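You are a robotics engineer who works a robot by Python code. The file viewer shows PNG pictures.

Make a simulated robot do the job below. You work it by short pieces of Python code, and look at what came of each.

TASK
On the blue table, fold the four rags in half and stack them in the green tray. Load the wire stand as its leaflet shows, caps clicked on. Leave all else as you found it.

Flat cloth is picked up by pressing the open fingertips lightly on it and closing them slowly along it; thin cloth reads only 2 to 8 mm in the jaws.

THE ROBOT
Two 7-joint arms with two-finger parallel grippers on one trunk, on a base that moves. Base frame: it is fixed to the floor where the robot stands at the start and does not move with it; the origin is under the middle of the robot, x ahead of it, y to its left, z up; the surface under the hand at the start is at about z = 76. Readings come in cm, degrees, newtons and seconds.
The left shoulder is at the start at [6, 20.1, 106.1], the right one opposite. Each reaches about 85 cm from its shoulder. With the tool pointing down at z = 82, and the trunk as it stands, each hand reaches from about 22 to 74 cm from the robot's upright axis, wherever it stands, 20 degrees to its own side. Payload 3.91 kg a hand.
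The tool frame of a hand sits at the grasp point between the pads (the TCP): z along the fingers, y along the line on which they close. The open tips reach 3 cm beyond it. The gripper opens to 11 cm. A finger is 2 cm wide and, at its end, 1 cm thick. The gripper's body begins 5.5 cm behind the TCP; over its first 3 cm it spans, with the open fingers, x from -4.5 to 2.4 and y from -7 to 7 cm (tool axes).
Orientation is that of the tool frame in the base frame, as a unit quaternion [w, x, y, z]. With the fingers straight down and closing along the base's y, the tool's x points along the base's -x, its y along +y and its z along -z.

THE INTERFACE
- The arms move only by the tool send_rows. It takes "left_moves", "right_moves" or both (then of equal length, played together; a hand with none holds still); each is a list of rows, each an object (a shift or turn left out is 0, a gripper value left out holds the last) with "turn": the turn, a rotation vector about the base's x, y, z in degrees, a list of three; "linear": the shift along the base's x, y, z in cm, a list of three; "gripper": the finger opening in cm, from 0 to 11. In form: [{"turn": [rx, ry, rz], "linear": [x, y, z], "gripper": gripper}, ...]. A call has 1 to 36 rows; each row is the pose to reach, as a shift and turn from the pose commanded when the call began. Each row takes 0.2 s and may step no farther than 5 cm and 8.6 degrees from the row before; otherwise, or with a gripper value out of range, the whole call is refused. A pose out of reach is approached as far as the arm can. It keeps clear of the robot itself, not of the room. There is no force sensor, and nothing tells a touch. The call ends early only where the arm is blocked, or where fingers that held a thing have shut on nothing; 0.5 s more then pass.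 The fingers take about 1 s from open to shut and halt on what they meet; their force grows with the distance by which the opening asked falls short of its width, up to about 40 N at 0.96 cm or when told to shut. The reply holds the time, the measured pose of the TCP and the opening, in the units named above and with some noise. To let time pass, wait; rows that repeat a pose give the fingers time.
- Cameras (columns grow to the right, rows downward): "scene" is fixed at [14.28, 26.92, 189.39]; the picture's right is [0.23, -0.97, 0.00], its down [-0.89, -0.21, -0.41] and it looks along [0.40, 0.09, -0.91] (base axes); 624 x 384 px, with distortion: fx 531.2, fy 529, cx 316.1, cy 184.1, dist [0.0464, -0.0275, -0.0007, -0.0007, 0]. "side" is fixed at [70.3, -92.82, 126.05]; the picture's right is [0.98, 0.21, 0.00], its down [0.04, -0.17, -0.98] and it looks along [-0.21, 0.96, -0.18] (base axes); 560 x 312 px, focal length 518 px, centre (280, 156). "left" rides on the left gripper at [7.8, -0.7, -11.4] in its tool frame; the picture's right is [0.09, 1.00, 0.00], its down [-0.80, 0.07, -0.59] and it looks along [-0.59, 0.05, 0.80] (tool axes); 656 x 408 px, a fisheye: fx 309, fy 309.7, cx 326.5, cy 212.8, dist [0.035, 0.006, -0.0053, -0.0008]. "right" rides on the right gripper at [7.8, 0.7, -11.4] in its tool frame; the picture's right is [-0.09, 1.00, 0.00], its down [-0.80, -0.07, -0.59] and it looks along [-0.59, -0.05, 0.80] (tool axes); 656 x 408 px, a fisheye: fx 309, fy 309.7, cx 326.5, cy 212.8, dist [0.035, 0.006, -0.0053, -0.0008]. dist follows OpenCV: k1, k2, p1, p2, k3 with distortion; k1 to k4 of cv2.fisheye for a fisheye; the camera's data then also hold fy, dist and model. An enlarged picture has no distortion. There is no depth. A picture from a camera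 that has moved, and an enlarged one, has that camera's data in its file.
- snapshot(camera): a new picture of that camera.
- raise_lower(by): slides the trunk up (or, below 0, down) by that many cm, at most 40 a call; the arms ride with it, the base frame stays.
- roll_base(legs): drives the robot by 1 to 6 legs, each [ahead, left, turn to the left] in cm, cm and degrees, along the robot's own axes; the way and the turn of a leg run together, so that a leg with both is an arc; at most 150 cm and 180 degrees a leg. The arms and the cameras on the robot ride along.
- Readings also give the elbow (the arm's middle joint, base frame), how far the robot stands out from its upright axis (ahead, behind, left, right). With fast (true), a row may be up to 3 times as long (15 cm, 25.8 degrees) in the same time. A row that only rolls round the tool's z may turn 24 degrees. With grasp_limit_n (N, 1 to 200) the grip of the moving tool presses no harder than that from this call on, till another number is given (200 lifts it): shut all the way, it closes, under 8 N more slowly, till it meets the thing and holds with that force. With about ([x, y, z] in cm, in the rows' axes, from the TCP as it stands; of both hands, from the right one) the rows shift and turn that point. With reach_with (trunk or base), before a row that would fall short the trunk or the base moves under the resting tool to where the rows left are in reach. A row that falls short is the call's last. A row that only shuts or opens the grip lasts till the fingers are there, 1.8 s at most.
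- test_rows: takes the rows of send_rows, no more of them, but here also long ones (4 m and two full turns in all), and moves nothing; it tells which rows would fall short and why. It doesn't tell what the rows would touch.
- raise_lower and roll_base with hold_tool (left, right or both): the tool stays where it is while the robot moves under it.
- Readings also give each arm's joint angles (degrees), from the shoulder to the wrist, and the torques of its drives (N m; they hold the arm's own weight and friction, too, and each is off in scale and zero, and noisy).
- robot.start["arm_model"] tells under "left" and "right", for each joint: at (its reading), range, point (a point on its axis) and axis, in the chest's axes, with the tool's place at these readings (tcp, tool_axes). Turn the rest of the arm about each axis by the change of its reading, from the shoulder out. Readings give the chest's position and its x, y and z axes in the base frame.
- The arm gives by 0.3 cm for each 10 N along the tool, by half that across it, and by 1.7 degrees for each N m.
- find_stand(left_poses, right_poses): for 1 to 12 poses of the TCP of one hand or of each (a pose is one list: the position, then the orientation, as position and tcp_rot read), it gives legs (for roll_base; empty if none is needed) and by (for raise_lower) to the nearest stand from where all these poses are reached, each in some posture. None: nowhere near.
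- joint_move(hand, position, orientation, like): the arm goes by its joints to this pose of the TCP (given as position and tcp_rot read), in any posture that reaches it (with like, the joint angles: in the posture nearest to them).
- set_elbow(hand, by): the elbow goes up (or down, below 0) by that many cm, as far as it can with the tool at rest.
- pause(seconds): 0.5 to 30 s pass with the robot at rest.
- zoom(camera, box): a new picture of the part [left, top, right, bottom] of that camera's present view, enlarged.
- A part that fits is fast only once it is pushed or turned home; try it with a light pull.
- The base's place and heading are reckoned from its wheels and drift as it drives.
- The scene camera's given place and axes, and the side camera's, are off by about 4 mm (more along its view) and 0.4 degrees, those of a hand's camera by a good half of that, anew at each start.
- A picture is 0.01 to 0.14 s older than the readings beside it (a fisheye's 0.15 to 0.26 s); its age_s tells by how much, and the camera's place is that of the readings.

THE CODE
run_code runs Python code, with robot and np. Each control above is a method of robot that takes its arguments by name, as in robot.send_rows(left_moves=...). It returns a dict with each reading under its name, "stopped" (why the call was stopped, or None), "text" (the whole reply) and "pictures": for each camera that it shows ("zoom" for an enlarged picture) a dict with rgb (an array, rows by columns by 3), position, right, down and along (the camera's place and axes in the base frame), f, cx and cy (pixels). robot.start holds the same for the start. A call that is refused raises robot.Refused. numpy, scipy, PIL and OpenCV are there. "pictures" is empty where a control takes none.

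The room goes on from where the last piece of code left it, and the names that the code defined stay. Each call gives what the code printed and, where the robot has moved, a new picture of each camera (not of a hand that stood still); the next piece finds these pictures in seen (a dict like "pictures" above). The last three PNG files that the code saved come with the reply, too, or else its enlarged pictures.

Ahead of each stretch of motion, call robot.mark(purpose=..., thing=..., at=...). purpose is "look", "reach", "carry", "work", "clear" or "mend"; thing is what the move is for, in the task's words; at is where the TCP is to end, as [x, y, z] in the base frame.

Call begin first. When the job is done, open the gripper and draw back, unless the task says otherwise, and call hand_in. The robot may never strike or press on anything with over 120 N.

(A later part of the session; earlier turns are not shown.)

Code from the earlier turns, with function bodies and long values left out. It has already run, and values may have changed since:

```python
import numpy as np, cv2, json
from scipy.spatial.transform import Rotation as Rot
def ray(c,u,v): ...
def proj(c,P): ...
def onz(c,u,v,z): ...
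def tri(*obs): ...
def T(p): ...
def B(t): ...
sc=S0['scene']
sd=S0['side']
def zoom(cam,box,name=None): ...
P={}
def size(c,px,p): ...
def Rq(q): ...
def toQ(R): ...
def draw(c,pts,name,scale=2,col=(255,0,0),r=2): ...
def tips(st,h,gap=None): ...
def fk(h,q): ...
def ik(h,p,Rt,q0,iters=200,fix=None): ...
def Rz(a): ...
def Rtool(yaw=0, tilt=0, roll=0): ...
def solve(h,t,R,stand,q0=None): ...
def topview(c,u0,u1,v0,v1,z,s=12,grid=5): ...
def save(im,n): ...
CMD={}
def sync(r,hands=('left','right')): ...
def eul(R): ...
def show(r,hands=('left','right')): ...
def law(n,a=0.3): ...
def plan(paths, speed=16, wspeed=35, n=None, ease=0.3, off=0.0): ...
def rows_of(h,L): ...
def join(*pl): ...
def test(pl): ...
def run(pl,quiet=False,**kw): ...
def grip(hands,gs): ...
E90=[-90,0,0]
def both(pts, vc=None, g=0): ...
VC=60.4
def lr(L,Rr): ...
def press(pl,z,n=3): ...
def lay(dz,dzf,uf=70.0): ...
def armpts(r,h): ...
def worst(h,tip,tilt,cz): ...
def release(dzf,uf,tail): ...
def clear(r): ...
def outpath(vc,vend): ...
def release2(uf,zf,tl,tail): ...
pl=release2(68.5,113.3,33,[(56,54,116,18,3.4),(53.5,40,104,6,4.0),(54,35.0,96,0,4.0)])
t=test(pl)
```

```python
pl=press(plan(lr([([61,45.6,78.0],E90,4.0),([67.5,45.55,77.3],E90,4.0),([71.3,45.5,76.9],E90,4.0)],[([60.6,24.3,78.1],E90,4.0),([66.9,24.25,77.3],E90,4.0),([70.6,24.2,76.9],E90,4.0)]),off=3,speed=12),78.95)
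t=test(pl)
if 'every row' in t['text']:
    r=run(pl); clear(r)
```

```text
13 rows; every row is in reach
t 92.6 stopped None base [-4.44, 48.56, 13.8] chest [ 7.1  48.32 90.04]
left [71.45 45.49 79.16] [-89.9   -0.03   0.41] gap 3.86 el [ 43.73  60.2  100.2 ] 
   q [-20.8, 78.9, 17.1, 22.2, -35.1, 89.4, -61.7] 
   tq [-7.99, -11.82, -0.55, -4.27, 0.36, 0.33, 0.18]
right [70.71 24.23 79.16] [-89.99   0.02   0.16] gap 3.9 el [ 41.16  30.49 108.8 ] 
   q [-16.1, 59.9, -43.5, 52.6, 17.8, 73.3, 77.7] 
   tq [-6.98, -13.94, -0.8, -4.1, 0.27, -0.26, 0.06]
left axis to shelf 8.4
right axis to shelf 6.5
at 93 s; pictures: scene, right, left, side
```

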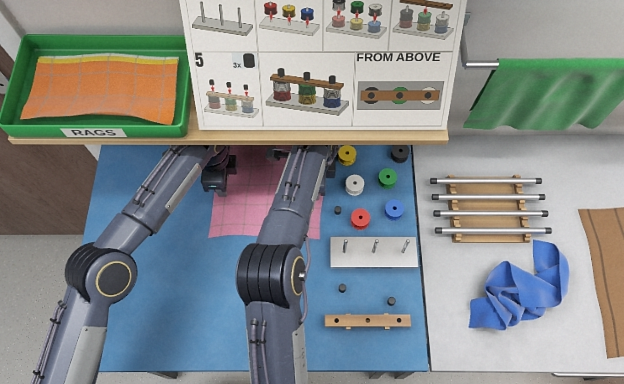

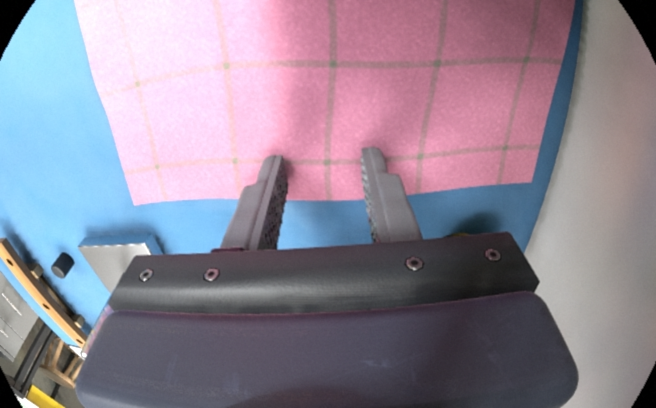

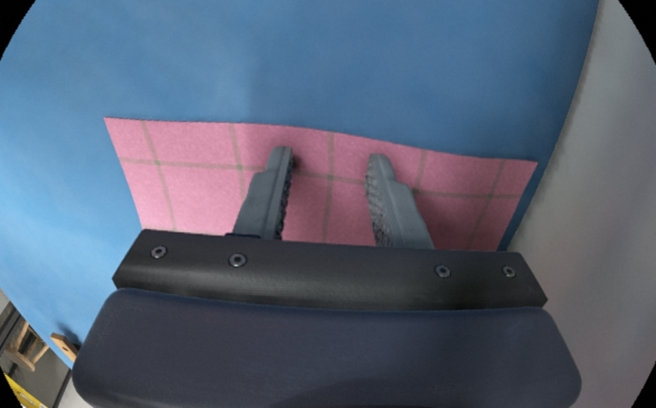

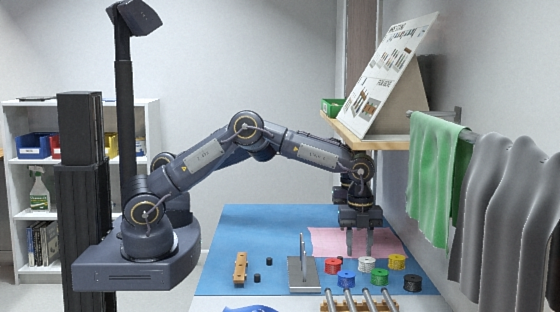

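```python
robot.mark(purpose='work',thing='pink rag: fold in half',at=B([54,53,92]).tolist())
r=run(grip(['left','right'],[3.5,3.0,2.5,2.0,1.5,1.0,0.5,0.0]),quiet=True)
print(r['left_finger_gap'],r['right_finger_gap'])
W=21.32
d=both([(70.6,34.85,77.5,5),(69,34.9,81,22),(65.5,35.6,86,32),(55,43,90.5,33)])
for i,s in enumerate((0.3,0.2,0.1)):
    d['left'][i][0][0]+=s; d['right'][i][0][0]-=s
pl=plan(d,off=3,speed=12,wspeed=25)
t=test(pl)
if min(r['left_finger_gap'],r['right_finger_gap'])>0.12 and 'every row' in t['text']:
    r=run(pl)
    zI=zoom('side',[250,150,370,250],'c.png')
```

```text
0.22 0.24
16 rows; every row is in reach
t 99.7 stopped None base [-4.44, 48.56, 13.8] chest [ 6.99 48.35 90.07]
left [53.49 53.69 93.03] [-90.11  32.41   0.02] gap 0.22 el [ 22.23  74.49 122.  ] 
   q [-29.4, 19.2, 7.8, 106.4, -50.8, 48.7, -27.5] 
   tq [-4.22, -4.9, -0.29, -5.98, -0.39, 0.07, 0.07]
right [53.45 32.46 92.9 ] [-90.04  32.79   0.16] gap 0.24 el [ 14.18  30.57 123.8 ] 
   q [-85.6, 24.0, -81.3, 113.8, 0.6, 31.3, 96.2] 
   tq [-2.35, -2.35, -0.48, -5.59, -0.02, -0.81, 0.1]
at 100 s; pictures: scene, right, left, side, c.png
```

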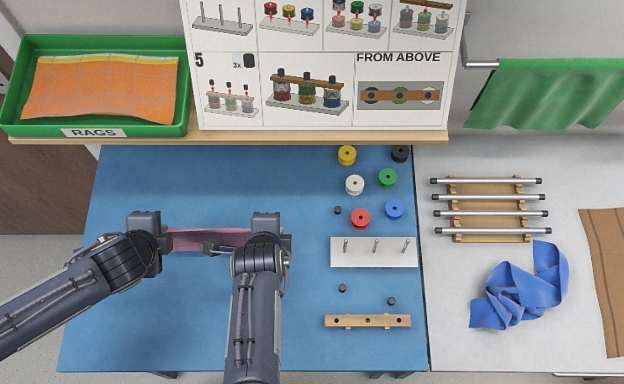

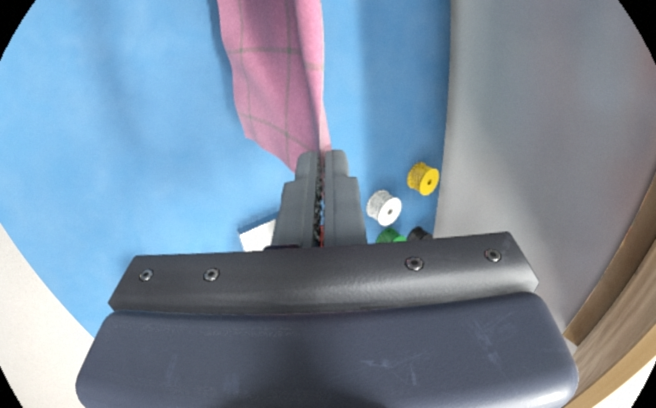

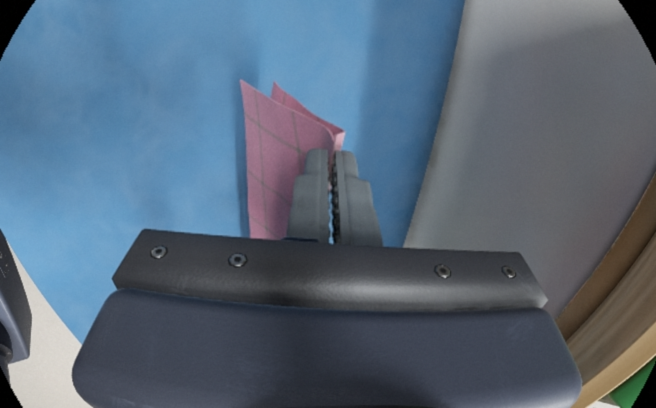

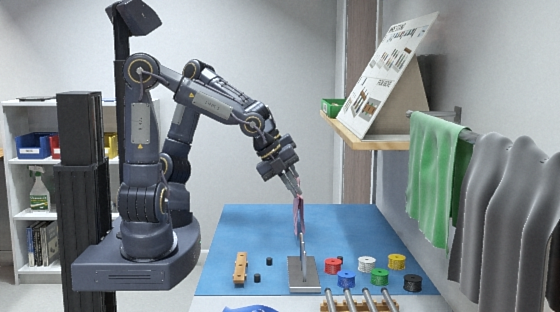

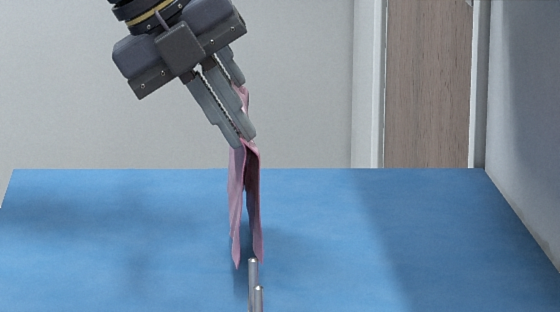

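```python
robot.mark(purpose='carry',thing='pink rag to the green tray',at=B([67,71,116.5]).tolist())
r=robot.raise_lower(by=16)
for h in CMD: CMD[h][0]=CMD[h][0]+np.array([0,0,16.])
show(r)
pl=plan(both([(56,54,119,40),(60.5,59.5,127,46),(71,VC,128.3,50),(80,VC,124.8,50)]),off=3,speed=18)
t=test(pl)
if 'every row' in t['text']:
    r=run(pl)
    za=zoom('left',[150,20,370,200],'a.png'); zb=zoom('right',[150,20,370,200],'b.png')
```

```text
t 102.3 stopped None base [-4.44, 48.56, 13.8] chest [  7.    48.35 106.01]
left [ 53.44  53.68 108.97] [-89.99  32.83   0.09] gap 0.22 el [ 22.29  74.78 137.8 ] 
   q [-28.0, 19.1, 9.7, 106.8, -52.1, 49.0, -26.4] 
   tq [-4.27, -5.63, -0.04, -6.0, -0.29, 0.03, 0.11]
right [ 53.44  32.48 108.88] [-90.04  32.79   0.16] gap 0.24 el [ 14.17  30.57 139.7 ] 
   q [-85.7, 24.0, -81.4, 113.8, 0.5, 31.4, 96.3] 
   tq [-3.34, -2.95, -1.01, -5.92, -0.11, -0.61, 0.03]
17 rows; every row is in reach
t 107.0 stopped None base [-4.44, 48.56, 13.8] chest [  7.14  48.43 106.01]
left [ 77.76  71.03 126.67] [-90.1   49.66  -0.08] gap 0.22 el [ 31.67  75.35 133.1 ] 
   q [-9.3, 35.1, 5.1, 45.9, -30.9, 53.7, -80.0] 
   tq [-6.19, -9.06, -0.2, -6.67, -0.18, -0.41, 0.14]
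right [ 77.76  49.76 126.61] [-89.94  49.92   0.05] gap 0.24 el [ 33.43  42.17 129.3 ] 
   q [-45.4, 59.5, -60.6, 28.4, 17.7, 61.7, 106.0] 
   tq [-6.01, -17.46, -2.11, -5.42, -0.32, -0.95, 0.01]
at 107 s; pictures: scene, right, left, side, a.png, b.png
```

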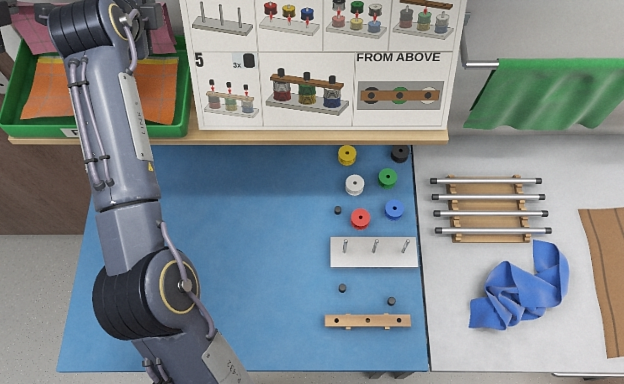

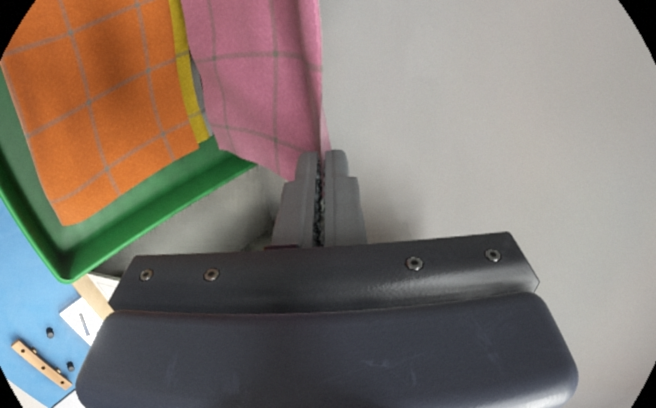

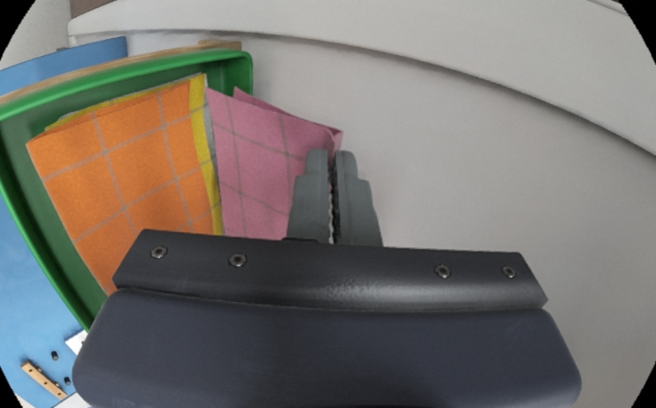

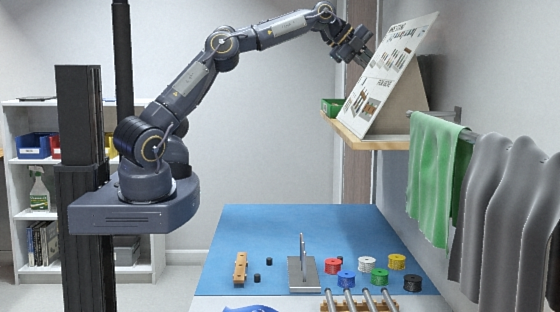

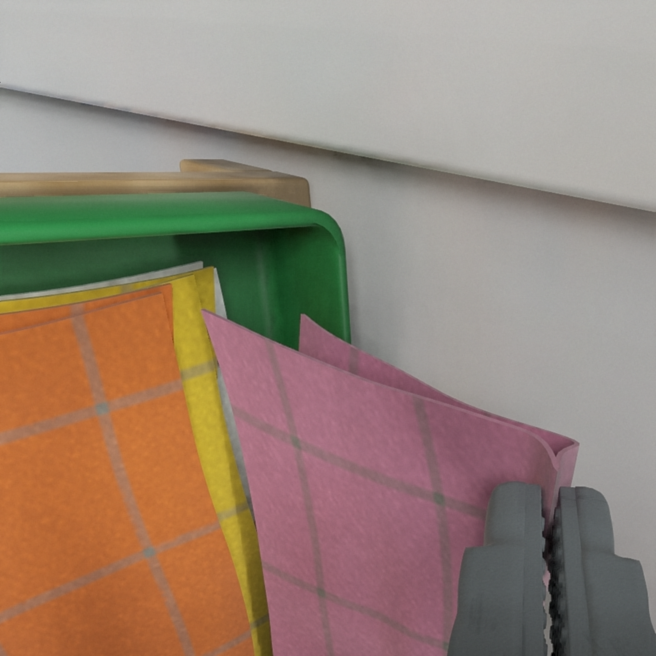

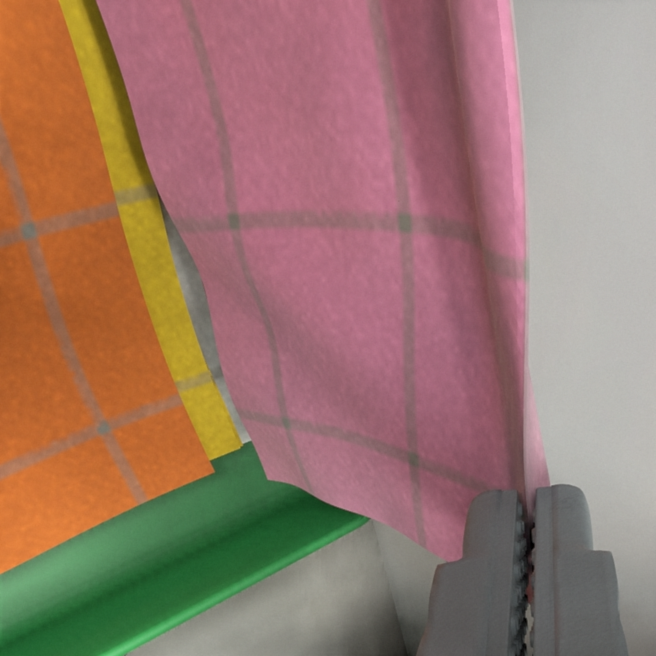

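```python
d=both([(80.6,VC+0.1,123.3,50),(80.7,VC+0.2,122.3,50),(78.1,VC+0.2,121.3,49),(74.7,VC+0.2,118.7,45),(71.4,VC+0.2,115.9,39),(68.6,VC+0.2,113.8,34)])
for i,s in ((4,0.1),(5,0.22)):
    d['left'][i][0][1]+=s; d['right'][i][0][1]-=s
pl=plan(d,off=3,speed=7,ease=0.15)
t=test(pl)
if 'every row' in t['text']:
    r=run(pl)
    za=zoom('left',[150,20,440,240],'a.png'); zb=zoom('right',[150,0,470,240],'b.png');
```

```text
16 rows; every row is in reach
t 111.7 stopped None base [-4.44, 48.56, 13.8] chest [  7.09  48.44 106.06]
left [ 66.96  71.33 116.18] [-90.2   33.64  -0.41] gap 0.22 el [ 24.99  77.95 136.1 ] 
   q [-7.4, 21.9, 3.3, 77.3, -29.4, 52.1, -74.5] 
   tq [-4.31, -7.77, -0.58, -6.4, -0.57, -0.23, 0.15]
right [ 66.97  49.8  116.21] [-89.67  33.95   0.14] gap 0.24 el [ 24.7  43.5 134. ] 
   q [-63.6, 51.5, -61.9, 66.0, 16.6, 55.6, 103.6] 
   tq [-3.58, -13.64, -4.05, -5.62, -0.66, -0.47, 0.01]
at 112 s; pictures: scene, right, left, side, a.png, b.png
```

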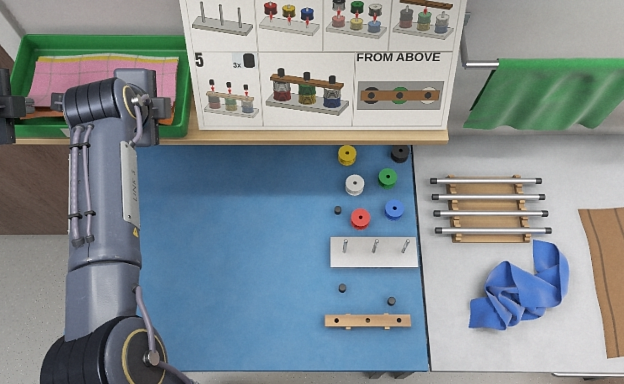

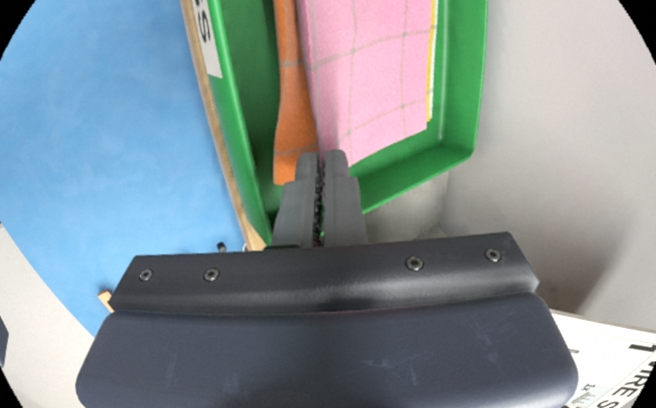

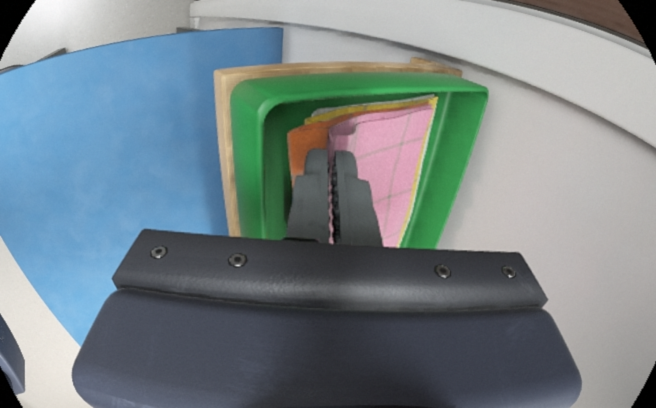

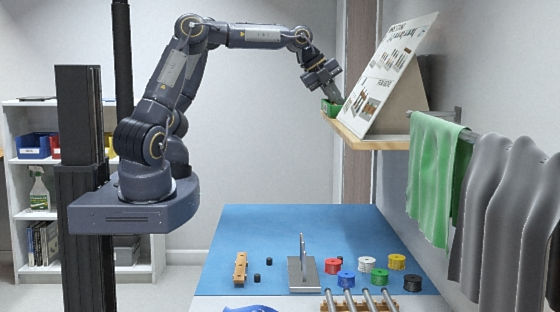

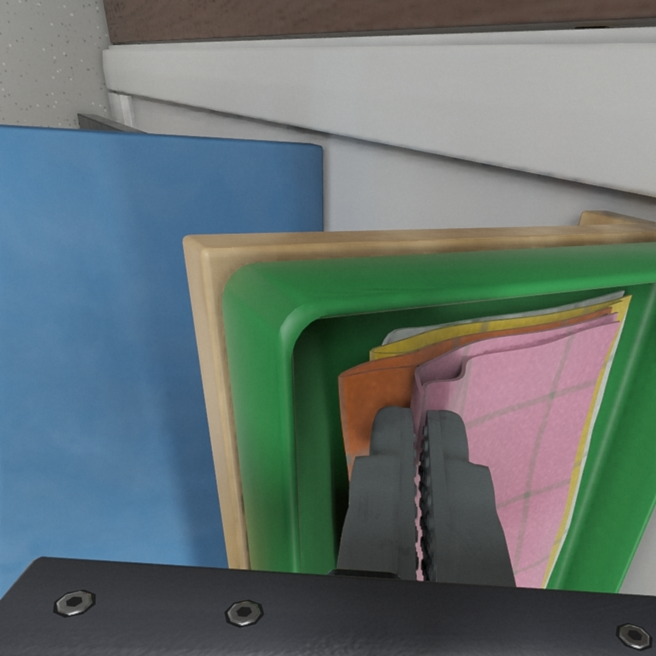

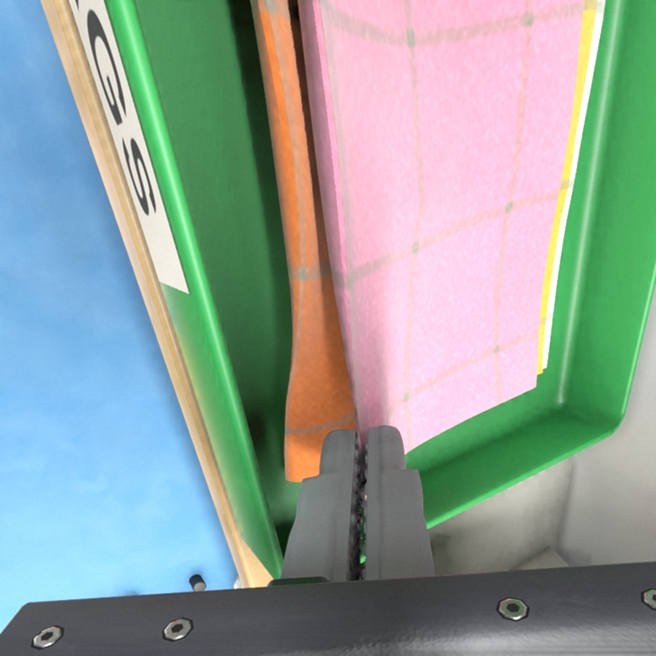

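```python
VC=60.6; W=21.55
robot.mark(purpose='clear',thing='pink rag',at=B([62,50,123]).tolist())
p1=grip(['left','right'],[1.2,1.5,1.5])
for h in CMD: CMD[h][2]=1.5
p2=plan(both([(67.7,VC,116.8,34,1.5),(63.5,VC,120.5,29,2.6)]),off=3,speed=12)
r=run(join(p1,p2),quiet=True)
robot.mark(purpose='reach',thing='red spool',at=B([62,13.9,79.4]).tolist())
pl=plan(lr([([56,71.5,118],[-90,22,0],3.5),([51,71.5,108],[-90,14,0],4.5),([49,71.5,101],[-90,10,0],5.0)],
           [([55,44,116],[-76,20,0],3.5),([53,25,100],[-28,14,0],5.0),([59,13.9,88],[0,12,0],5.6)]),off=3,speed=20,wspeed=40)
t=test(pl)
if 'every row' in t['text']:
    r=run(pl)
    zI=zoom('scene',[0,20,220,150],'c.png')
    zoom('side',[305,85,365,125],'a.png');
```

```text
17 rows; every row is in reach
t 118.9 stopped None base [-4.44, 48.56, 13.8] chest [  7.05  48.35 105.99]
left [ 48.56  71.48 103.93] [-90.17   9.73   0.08] gap 4.98 el [ 17.88  79.62 137.5 ] 
   q [-5.6, 9.2, 1.5, 110.4, -25.9, 55.4, -71.6] 
   tq [-3.46, -4.6, 0.21, -5.59, 0.08, 0.03, 0.12]
right [58.41 13.94 90.86] [ 0.07 12.14  0.1 ] gap 5.54 el [ 32.69  21.08 132.7 ] 
   q [-6.3, 35.3, -32.6, 96.0, 6.1, 34.8, -24.2] 
   tq [-5.51, -13.56, -0.45, -4.1, -0.04, -0.13, 0.06]
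at 119 s; pictures: scene, right, left, side, c.png, a.png
```

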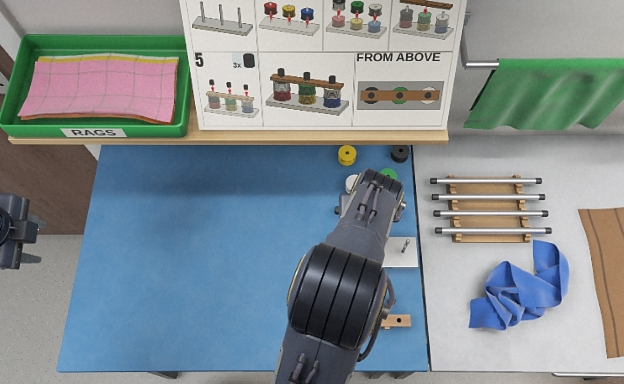

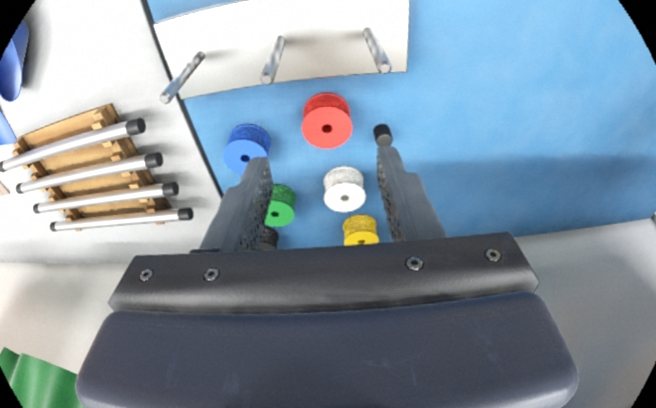

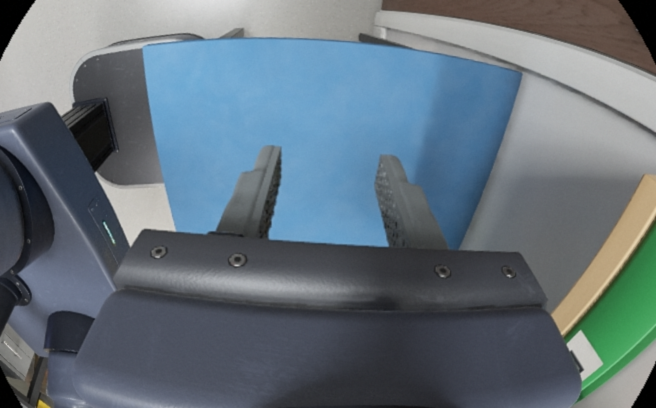

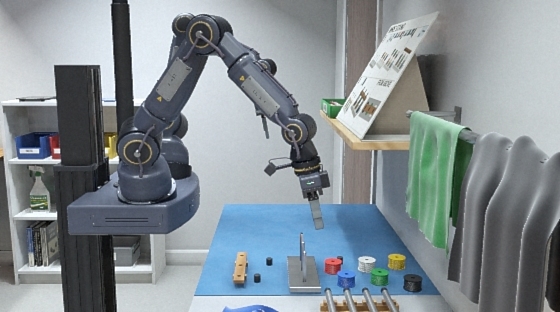

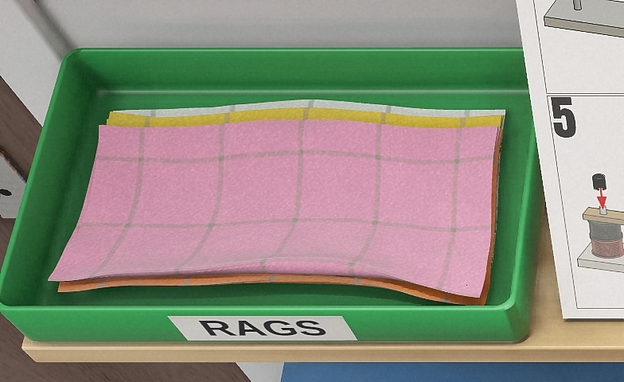

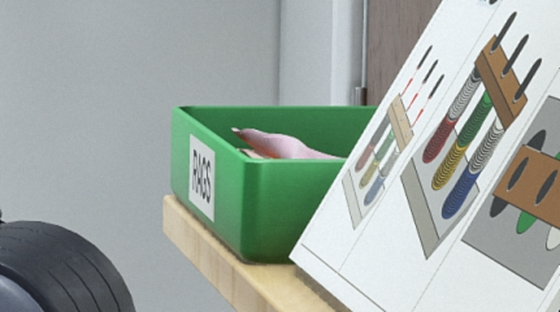

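```python
def pose_avg(n=5,h='right'):
    ps=[];Rs=[];out=None
    for i in range(n):
        s=robot.snapshot(camera=h); c=s['pictures'][h]
        ps.append(c['position']); Rs.append(np.array([c['right'],c['down'],c['along']]).T)
    ps=np.array(ps); Rm=Rot.from_matrix(np.array(Rs)); 
    return ps,Rm,s
ps,Rm,s=pose_avg(6)
print(s.keys()); print(ps.std(0),np.degrees((Rm*Rm.mean().inv()).as_rotvec()).std(0)); print(s['text'][:300])
V1a=zoom('right',[150,10,420,130],'a.png')
V1b=zoom('right',[215,80,415,250],'b.png')
V1s=zoom('side',[270,200,410,300],'c.png')
V1r=dict(r)
```

```text
dict_keys(['stopped', 'text', 'taken', 'pictures'])
[0. 0. 0.] [0. 0. 0.]
taken
at 119 s; pictures: a.png, b.png, c.png
```

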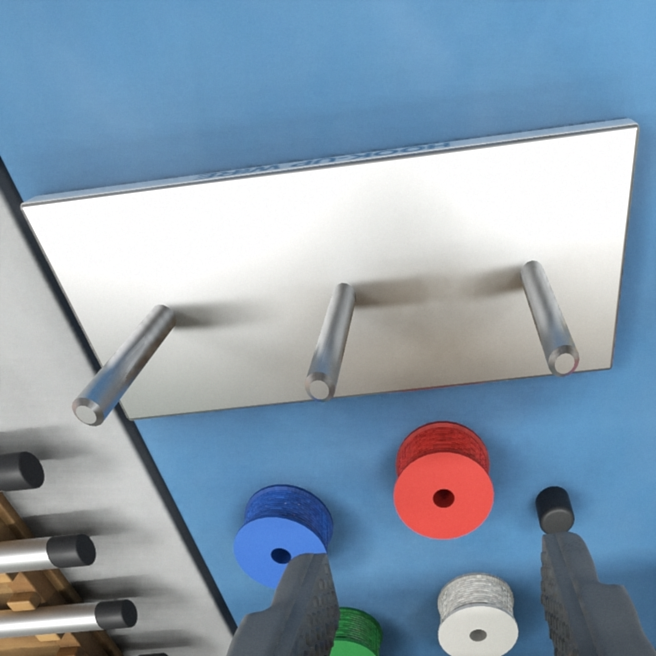

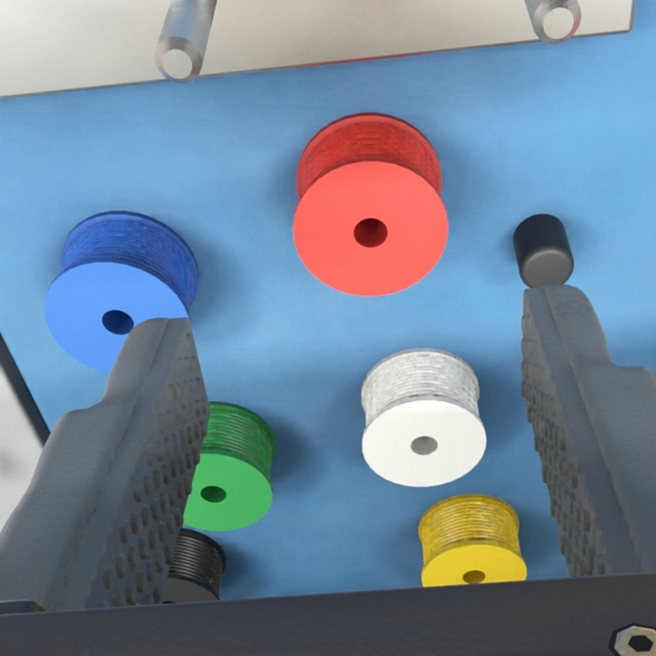

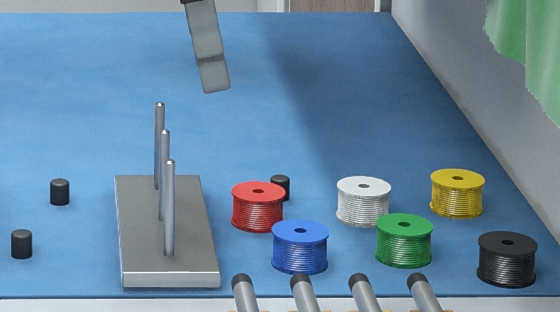

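```python
obsV1={'rodL':(V1a,563.5,363),'rodM':(V1a,318.5,389.5),'rodR':(V1a,86,414.5),'bFL':(V1a,637,126),'bFR':(V1a,21,207),'bBL':(V1a,611,368),'bBR':(V1a,131,420),
 'red':(V1b,370.5,232.5),'blue':(V1b,118,322),'white':(V1b,424,445.5),'green':(V1b,213,493.5),'yellow':(V1b,474,577),'cap3':(V1b,546,266)}
ref={'rodL':[54.89,16.8,84.17],'rodM':[54.89,10.36,84.13],'rodR':[54.84,3.9,84.23],'bFL':[51.42,19.79,76.94],'bFR':[51.32,.88,77.1],'bBL':[58.3,19.79,76.89],'bBR':[58.17,.83,77.06]}
for k in ('red','blue','white','green','yellow','black','cap3','cap1','cap2','hL','hM','hR'): ref[k]=T(P[k]).tolist()
zz={'rod':84.45,'b':77.25}
for k,(c,u,v) in obsV1.items():
    z=84.45 if k.startswith('rod') else 77.25 if k in('bFL','bFR','bBL','bBR') else 77.7 if k=='cap3' else 78.5
    p=T(onz(c,u,v,z)); print(k,p,p-np.array(ref[k]))
print('cam',T(V1a['position']))
p,e=tri((sc,465,127),(sd,406,214)); print('towel',T(p),e)
p,e=tri((sc,465,64),(sd,408,114)); print('rail end',T(p),e)
# fingertip corners in the tool frame by the nominal camera
pt=np.array(r['right_position']); Rt_=Rq(r['right_tcp_rot'])
for uv in [(188,318),(524,290)]:
    o,d=ray(V1b,*uv); o=Rt_.T@(o-pt); d=Rt_.T@d; print(o,o+d*(3-o[2])/d[2],o+d*(1-o[0])/d[0])
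draw(V1s,tips(r,'right'),'c.png')
```

```text
rodL [55.03 17.48 84.45] [0.14 0.68 0.28]
rodM [55.1  11.08 84.45] [0.21 0.72 0.32]
rodR [55.16  4.71 84.45] [0.32 0.81 0.22]
bFL [51.55 20.49 77.25] [0.13 0.7  0.31]
bFR [51.76  1.72 77.25] [0.44 0.84 0.15]
bBL [58.39 20.6  77.25] [0.09 0.81 0.36]
bBR [58.61  1.86 77.25] [0.44 1.03 0.19]
red [62.57 13.9  78.5 ] [0.17 0.9  0.28]
blue [64.84  6.27 78.5 ] [0.25 0.99 0.24]
white [71.01 15.   78.5 ] [0.11 0.98 0.32]
green [72.65  7.42 78.5 ] [0.15 1.06 0.27]
yellow [78.79 16.69 78.5 ] [0.07 1.08 0.36]
cap3 [64.72 18.87 77.7 ] [-0.08  0.84  0.43]
cam [ 48.43  14.57 100.28]
towel [74.64 -7.   96.27] [0.34, 0.34]
rail end [ 75.41  -2.05 115.83] [0.29, 0.29]
[  7.78   0.66 -11.31] [ 1.11 -2.98  3.  ] [ 1.   -3.04  3.24]
[  7.78   0.66 -11.31] [1.11 2.68 3.  ] [1.   2.71 3.24]
at 119 s; pictures: c.png
```

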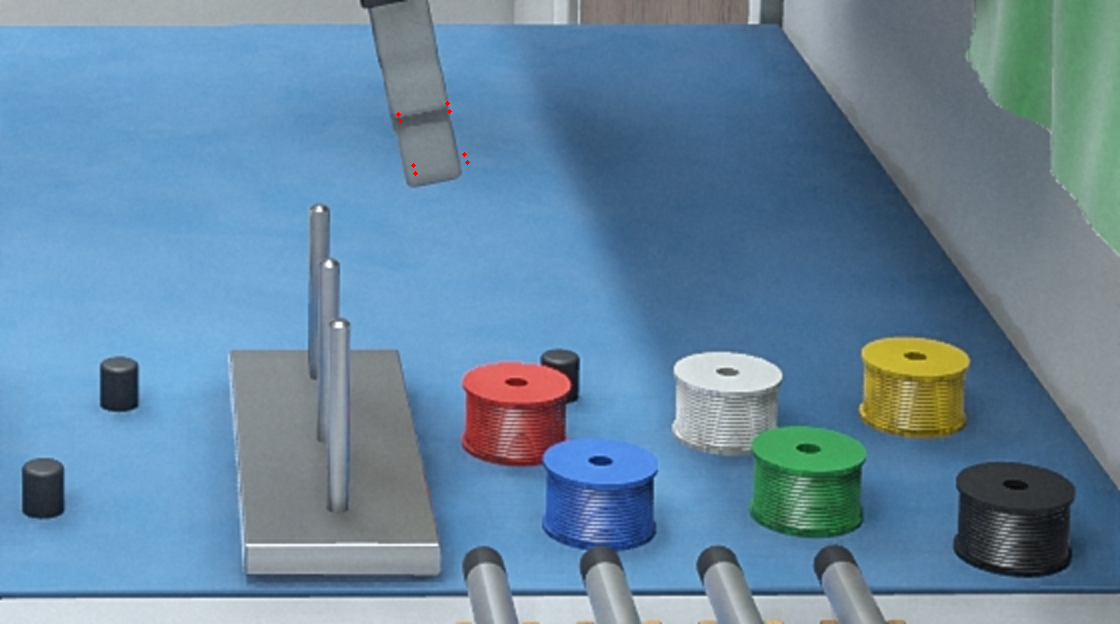

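```python
def R1(pts,g=None): return {'right':[(p[:3],[p[4] if len(p)>4 else 0,p[3],0],(p[5] if len(p)>5 else g)) for p in pts]}
robot.mark(purpose='reach',thing='red spool',at=B([62.15,14.05,79.4]).tolist())
pl=plan(R1([(62.1,14.05,81.5,12),(62.78,14.05,76.5,12)],5.4),off=3,speed=10)
r=run(pl)
V2a=zoom('right',[230,60,420,250],'a.png')
V2s=zoom('side',[290,220,383,282],'c.png'); V2r=dict(r)
```

```text
t 120.9 stopped None base [-4.44, 48.56, 13.8] chest [  7.08  48.33 105.99]
right [62.2  14.07 79.33] [-0.05 12.14  0.09] gap 5.54 el [ 40.13  19.95 124.6 ] 
   q [3.9, 52.8, -24.9, 86.8, 10.4, 25.3, -26.6] 
   tq [-6.36, -16.02, -0.23, -3.32, -0.03, -0.33, -0.01]
at 121 s; pictures: scene, right, side, a.png, c.png
```

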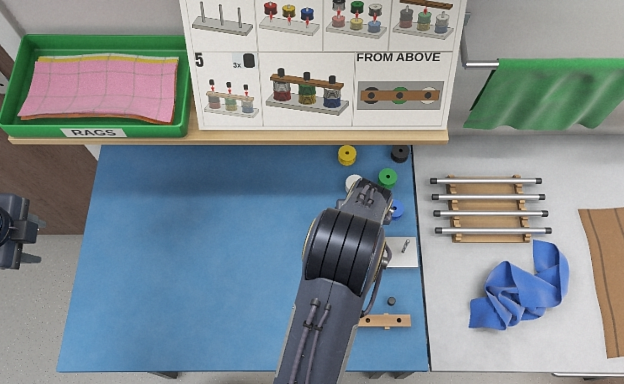

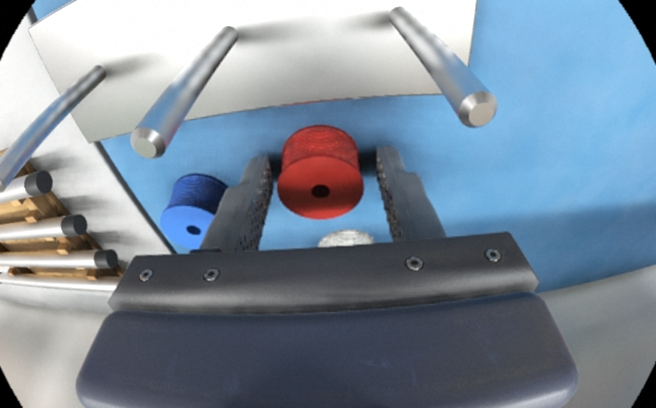

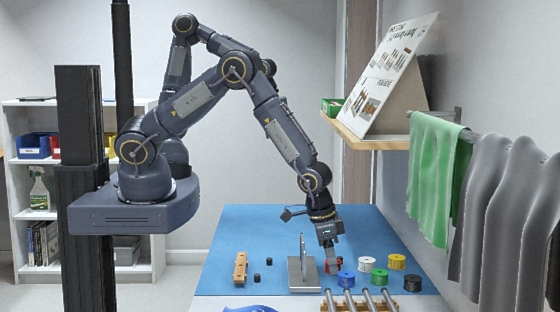

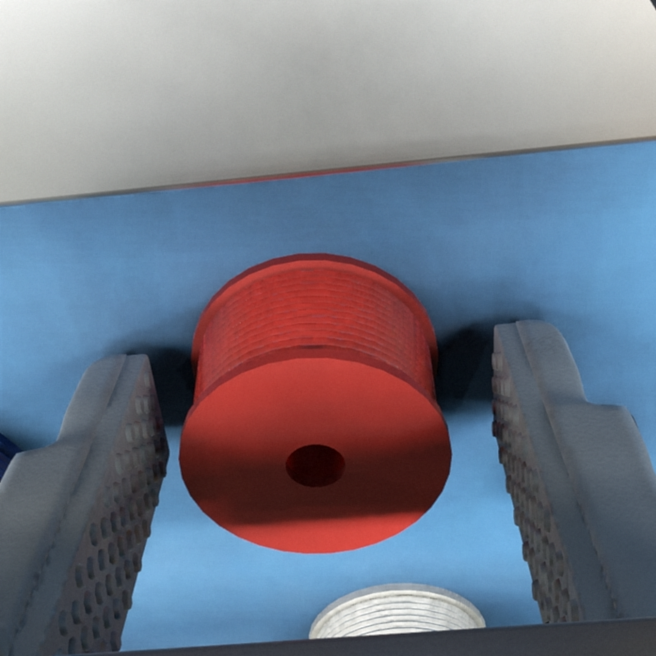

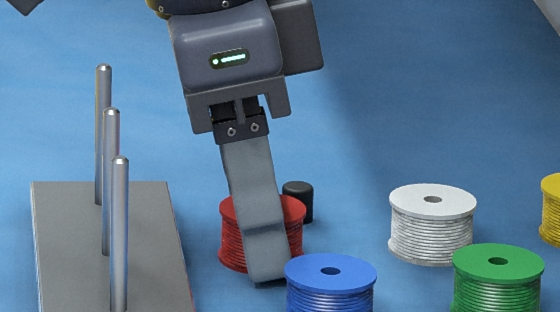

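```python
V2L=zoom('right',[430,60,530,160],'a.png'); V2M=zoom('right',[100,90,200,190],'b.png')
robot.mark(purpose='reach',thing='red spool',at=B([62.15,14.05,79.4]).tolist())
r=run(grip(['right'],[0.0]),grasp_limit_n=20)
V3a=zoom('right',[260,110,380,230],'c.png'); V3r=dict(r)
```

```text
t 122.2 stopped None base [-4.44, 48.56, 13.8] chest [  7.08  48.34 105.99]
right [62.21 14.13 79.33] [-0.04 11.8   0.13] gap 4.13 el [ 40.15  20.05 124.6 ] 
   q [3.7, 52.9, -25.1, 86.7, 10.3, 25.6, -26.4] 
   tq [-7.1, -16.04, -0.65, -3.81, -0.05, -0.15, 0.12]
at 122 s; pictures: scene, right, side, a.png, b.png, c.png
```

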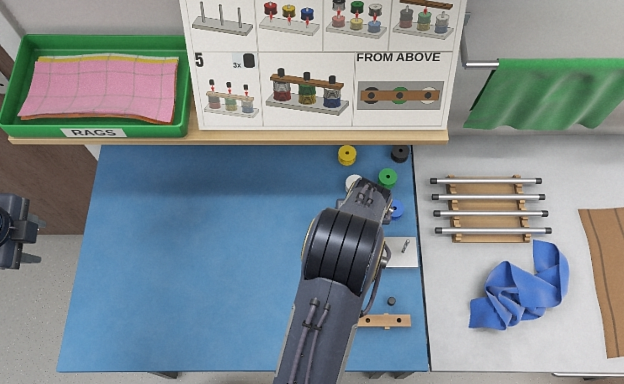

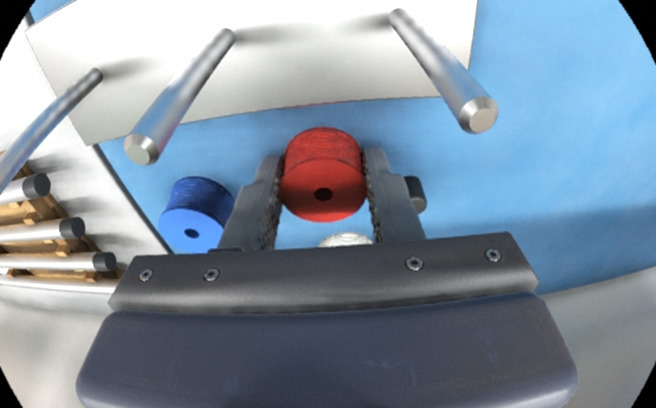

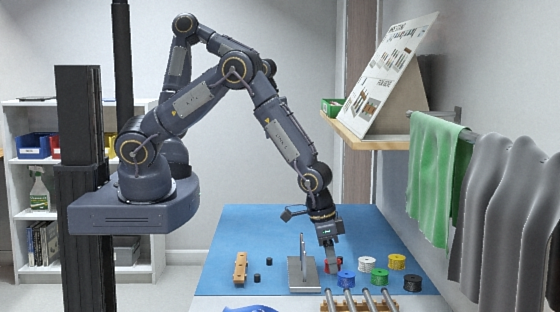

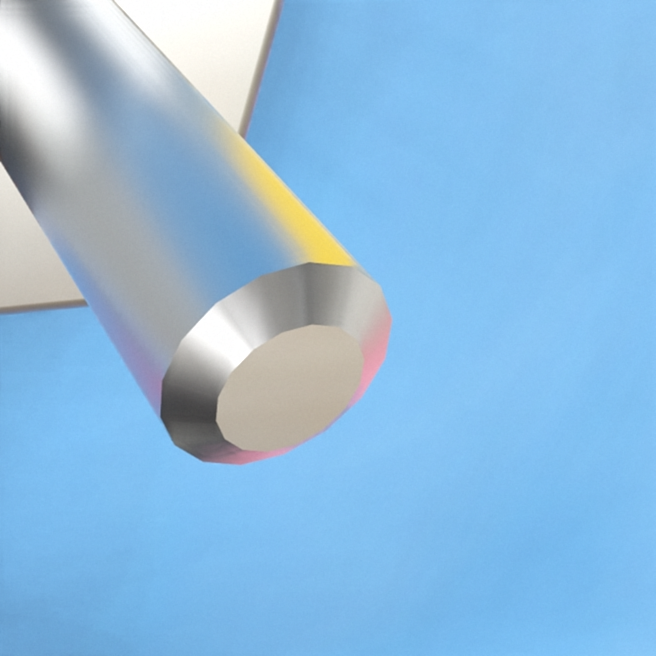

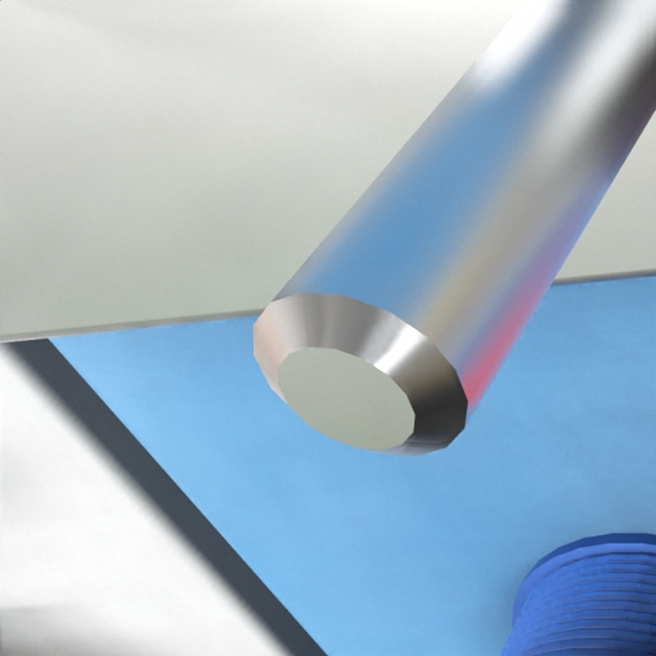

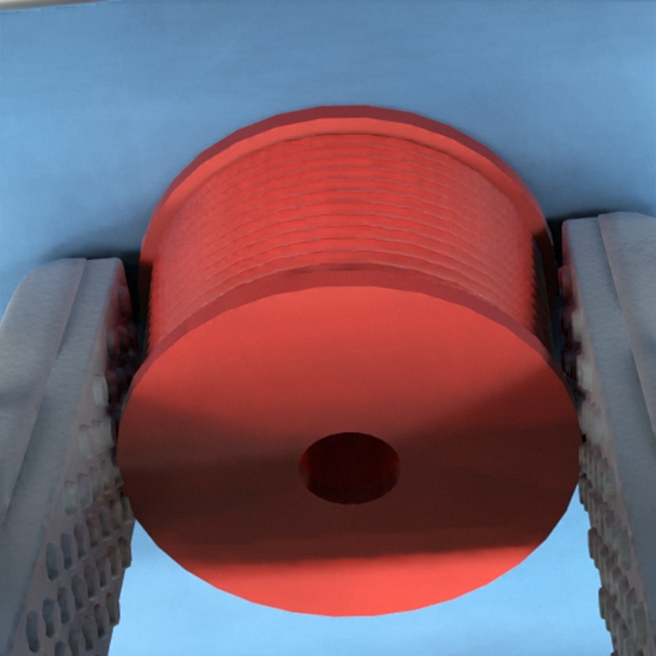

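```python
np.set_printoptions(precision=3,suppress=True)
for n,o in [('rodL',(obsV1['rodL'],(V2L,290,388))),('rodM',(obsV1['rodM'],(V2M,346.5,399))),('red',(obsV1['red'],(V2a,315.5,465.5)))]:
    p,e=tri(*o); print(n,T(p),e)
print('red held',[T(onz(V3a,350,468,z)) for z in (78.4,78.5,78.6)])
def circ(c,pts,z):
    Q=np.array([T(onz(c,u,v,z))[:2] for u,v in pts]); A=np.c_[2*Q,np.ones(len(Q))]; s=np.linalg.lstsq(A,(Q**2).sum(1),rcond=None)[0]
    return s[:2],round(float(2*np.sqrt(s[2]+s[:2]@s[:2])),3)
print('top',circ(V3a,[(118,455),(581,445),(345,286),(350,616),(180,345),(520,340)],78.5))
print('bottom front edge',circ(V3a,[(345,105),(180,180),(520,180),(250,125),(440,123)],76.0))
print('hole',circ(V3a,[(299,468),(400,466),(350,432),(350,504)],78.5))
print('rod top flat',circ(V2L,[(216,405),(364,368),(314,324),(260,451)],84.45),'shoulder',circ(V2L,[(161,405),(392,330),(310,262),(230,464)],84.3))
print(V3r['right_position'],T(V3r['right_position']),T(CMD['right'][0]))
```

```text
rodL [55.294 17.607 83.787] [0.02, 0.02]
rodM [55.123 11.016 84.239] [0.06, 0.06]
red [63.052 13.794 77.734] [0.08, 0.08]
red held [array([62.582, 13.955, 78.4  ]), array([62.482, 13.963, 78.5  ]), array([62.383, 13.971, 78.6  ])]
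top (array([62.497, 13.967]), 4.122)
bottom front edge (array([62.347, 14.002]), 3.982)
hole (array([62.493, 13.958]), 0.91)
rod top flat (array([54.875, 17.222]), 0.474) shoulder (array([54.878, 17.23 ]), 0.757)
[57.33, 27.98, 79.33] [62.21  14.127 79.33 ] [62.156 14.05  79.434]
at 122 s; pictures: none, as the robot has not moved
```

```python
robot.mark(purpose='carry',thing='red spool onto the left rod',at=B([54.6,17.7,80.7]).tolist())
pl=plan(R1([(62.4,14.1,79.5,12),(60.5,15.3,85.3,12),(57.5,16.9,86.6,12),(55.25,17.72,86.2,12)],0),off=3,speed=11)
r=run(pl)
def look(box_s,box_h=(250,60,400,240)):
    a=zoom('right',list(box_h),'a.png'); s=zoom('side',list(box_s)); 
    save(cv2.resize(s['rgb'],None,fx=2,fy=2,interpolation=cv2.INTER_CUBIC),'b.png'); return a,s
ha,hs=look((265,208,345,260))
```

```text
t 124.4 stopped None base [-4.44, 48.56, 13.8] chest [  7.044  48.35  106.   ]
right [54.672 17.809 89.   ] [-0.043 11.805  0.131] gap 4.13 el [ 31.766  22.841 133.7  ] 
   q [-12.5, 34.1, -34.9, 107.0, 6.3, 26.7, -21.2] 
   tq [-4.83, -11.6, -0.34, -4.01, -0.06, -0.17, 0.02]
at 124 s; pictures: scene, right, side, a.png, b.png
```

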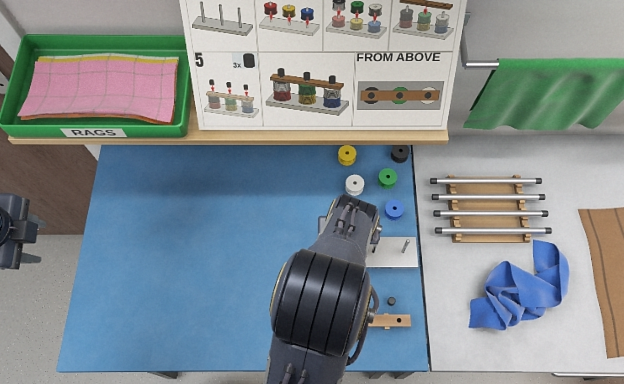

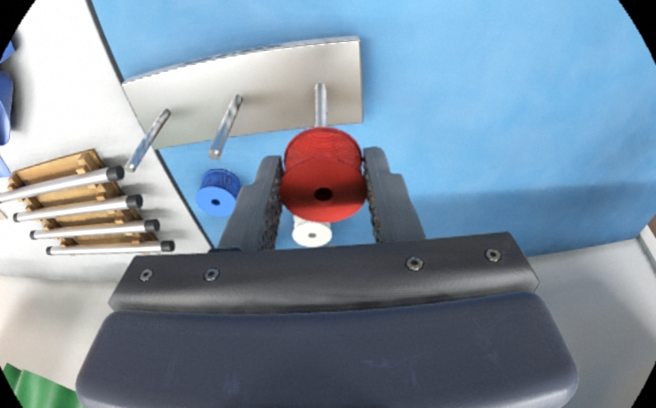

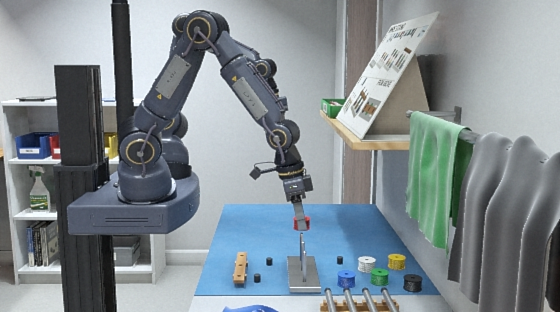

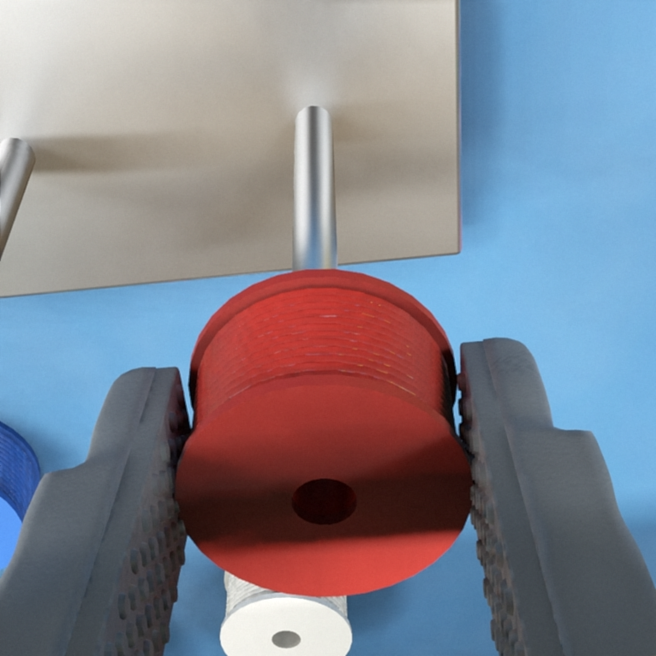

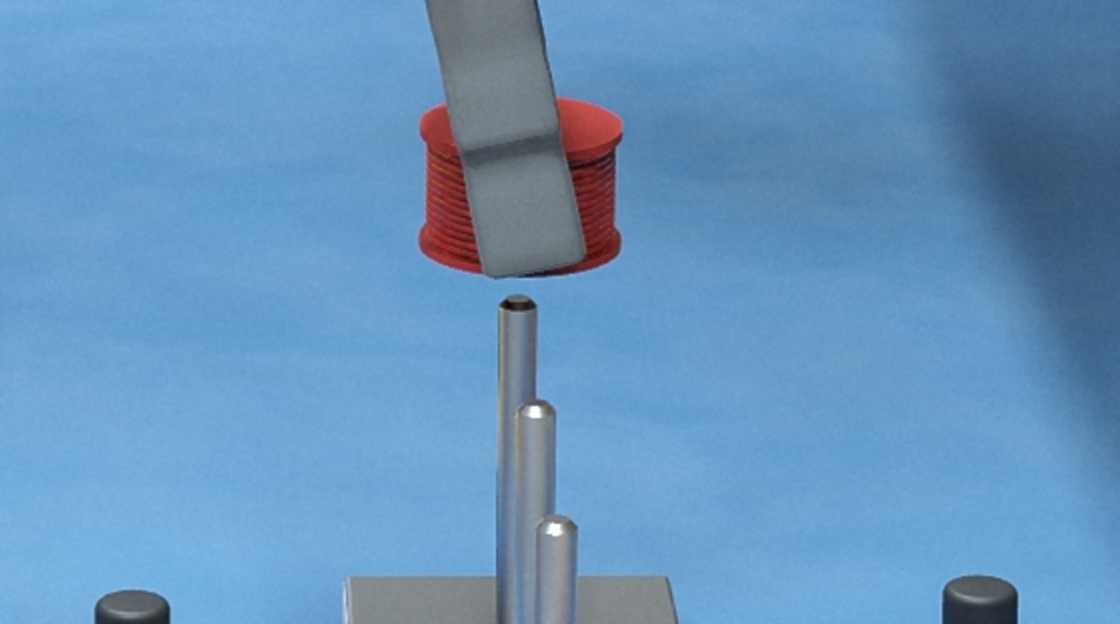

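```python
pl=plan(R1([(55.22,17.66,85.2,12),(55.22,17.66,83.5,12),(55.22,17.66,77.8,12)],0),off=3,speed=6)
r=run(pl)
ha,hs=look((265,235,345,295),(230,40,430,250))
```

```text
t 126.5 stopped None base [-4.44, 48.56, 13.8] chest [  7.054  48.348 106.01 ]
right [54.645 17.651 80.72 ] [-0.043 11.805  0.131] gap 4.13 el [ 36.983  20.999 128.9  ] 
   q [-1.7, 44.5, -26.5, 106.5, 9.6, 14.9, -25.3] 
   tq [-5.73, -12.72, -0.13, -2.11, 0.03, -0.25, 0.05]
at 126 s; pictures: scene, right, side, a.png, b.png
```

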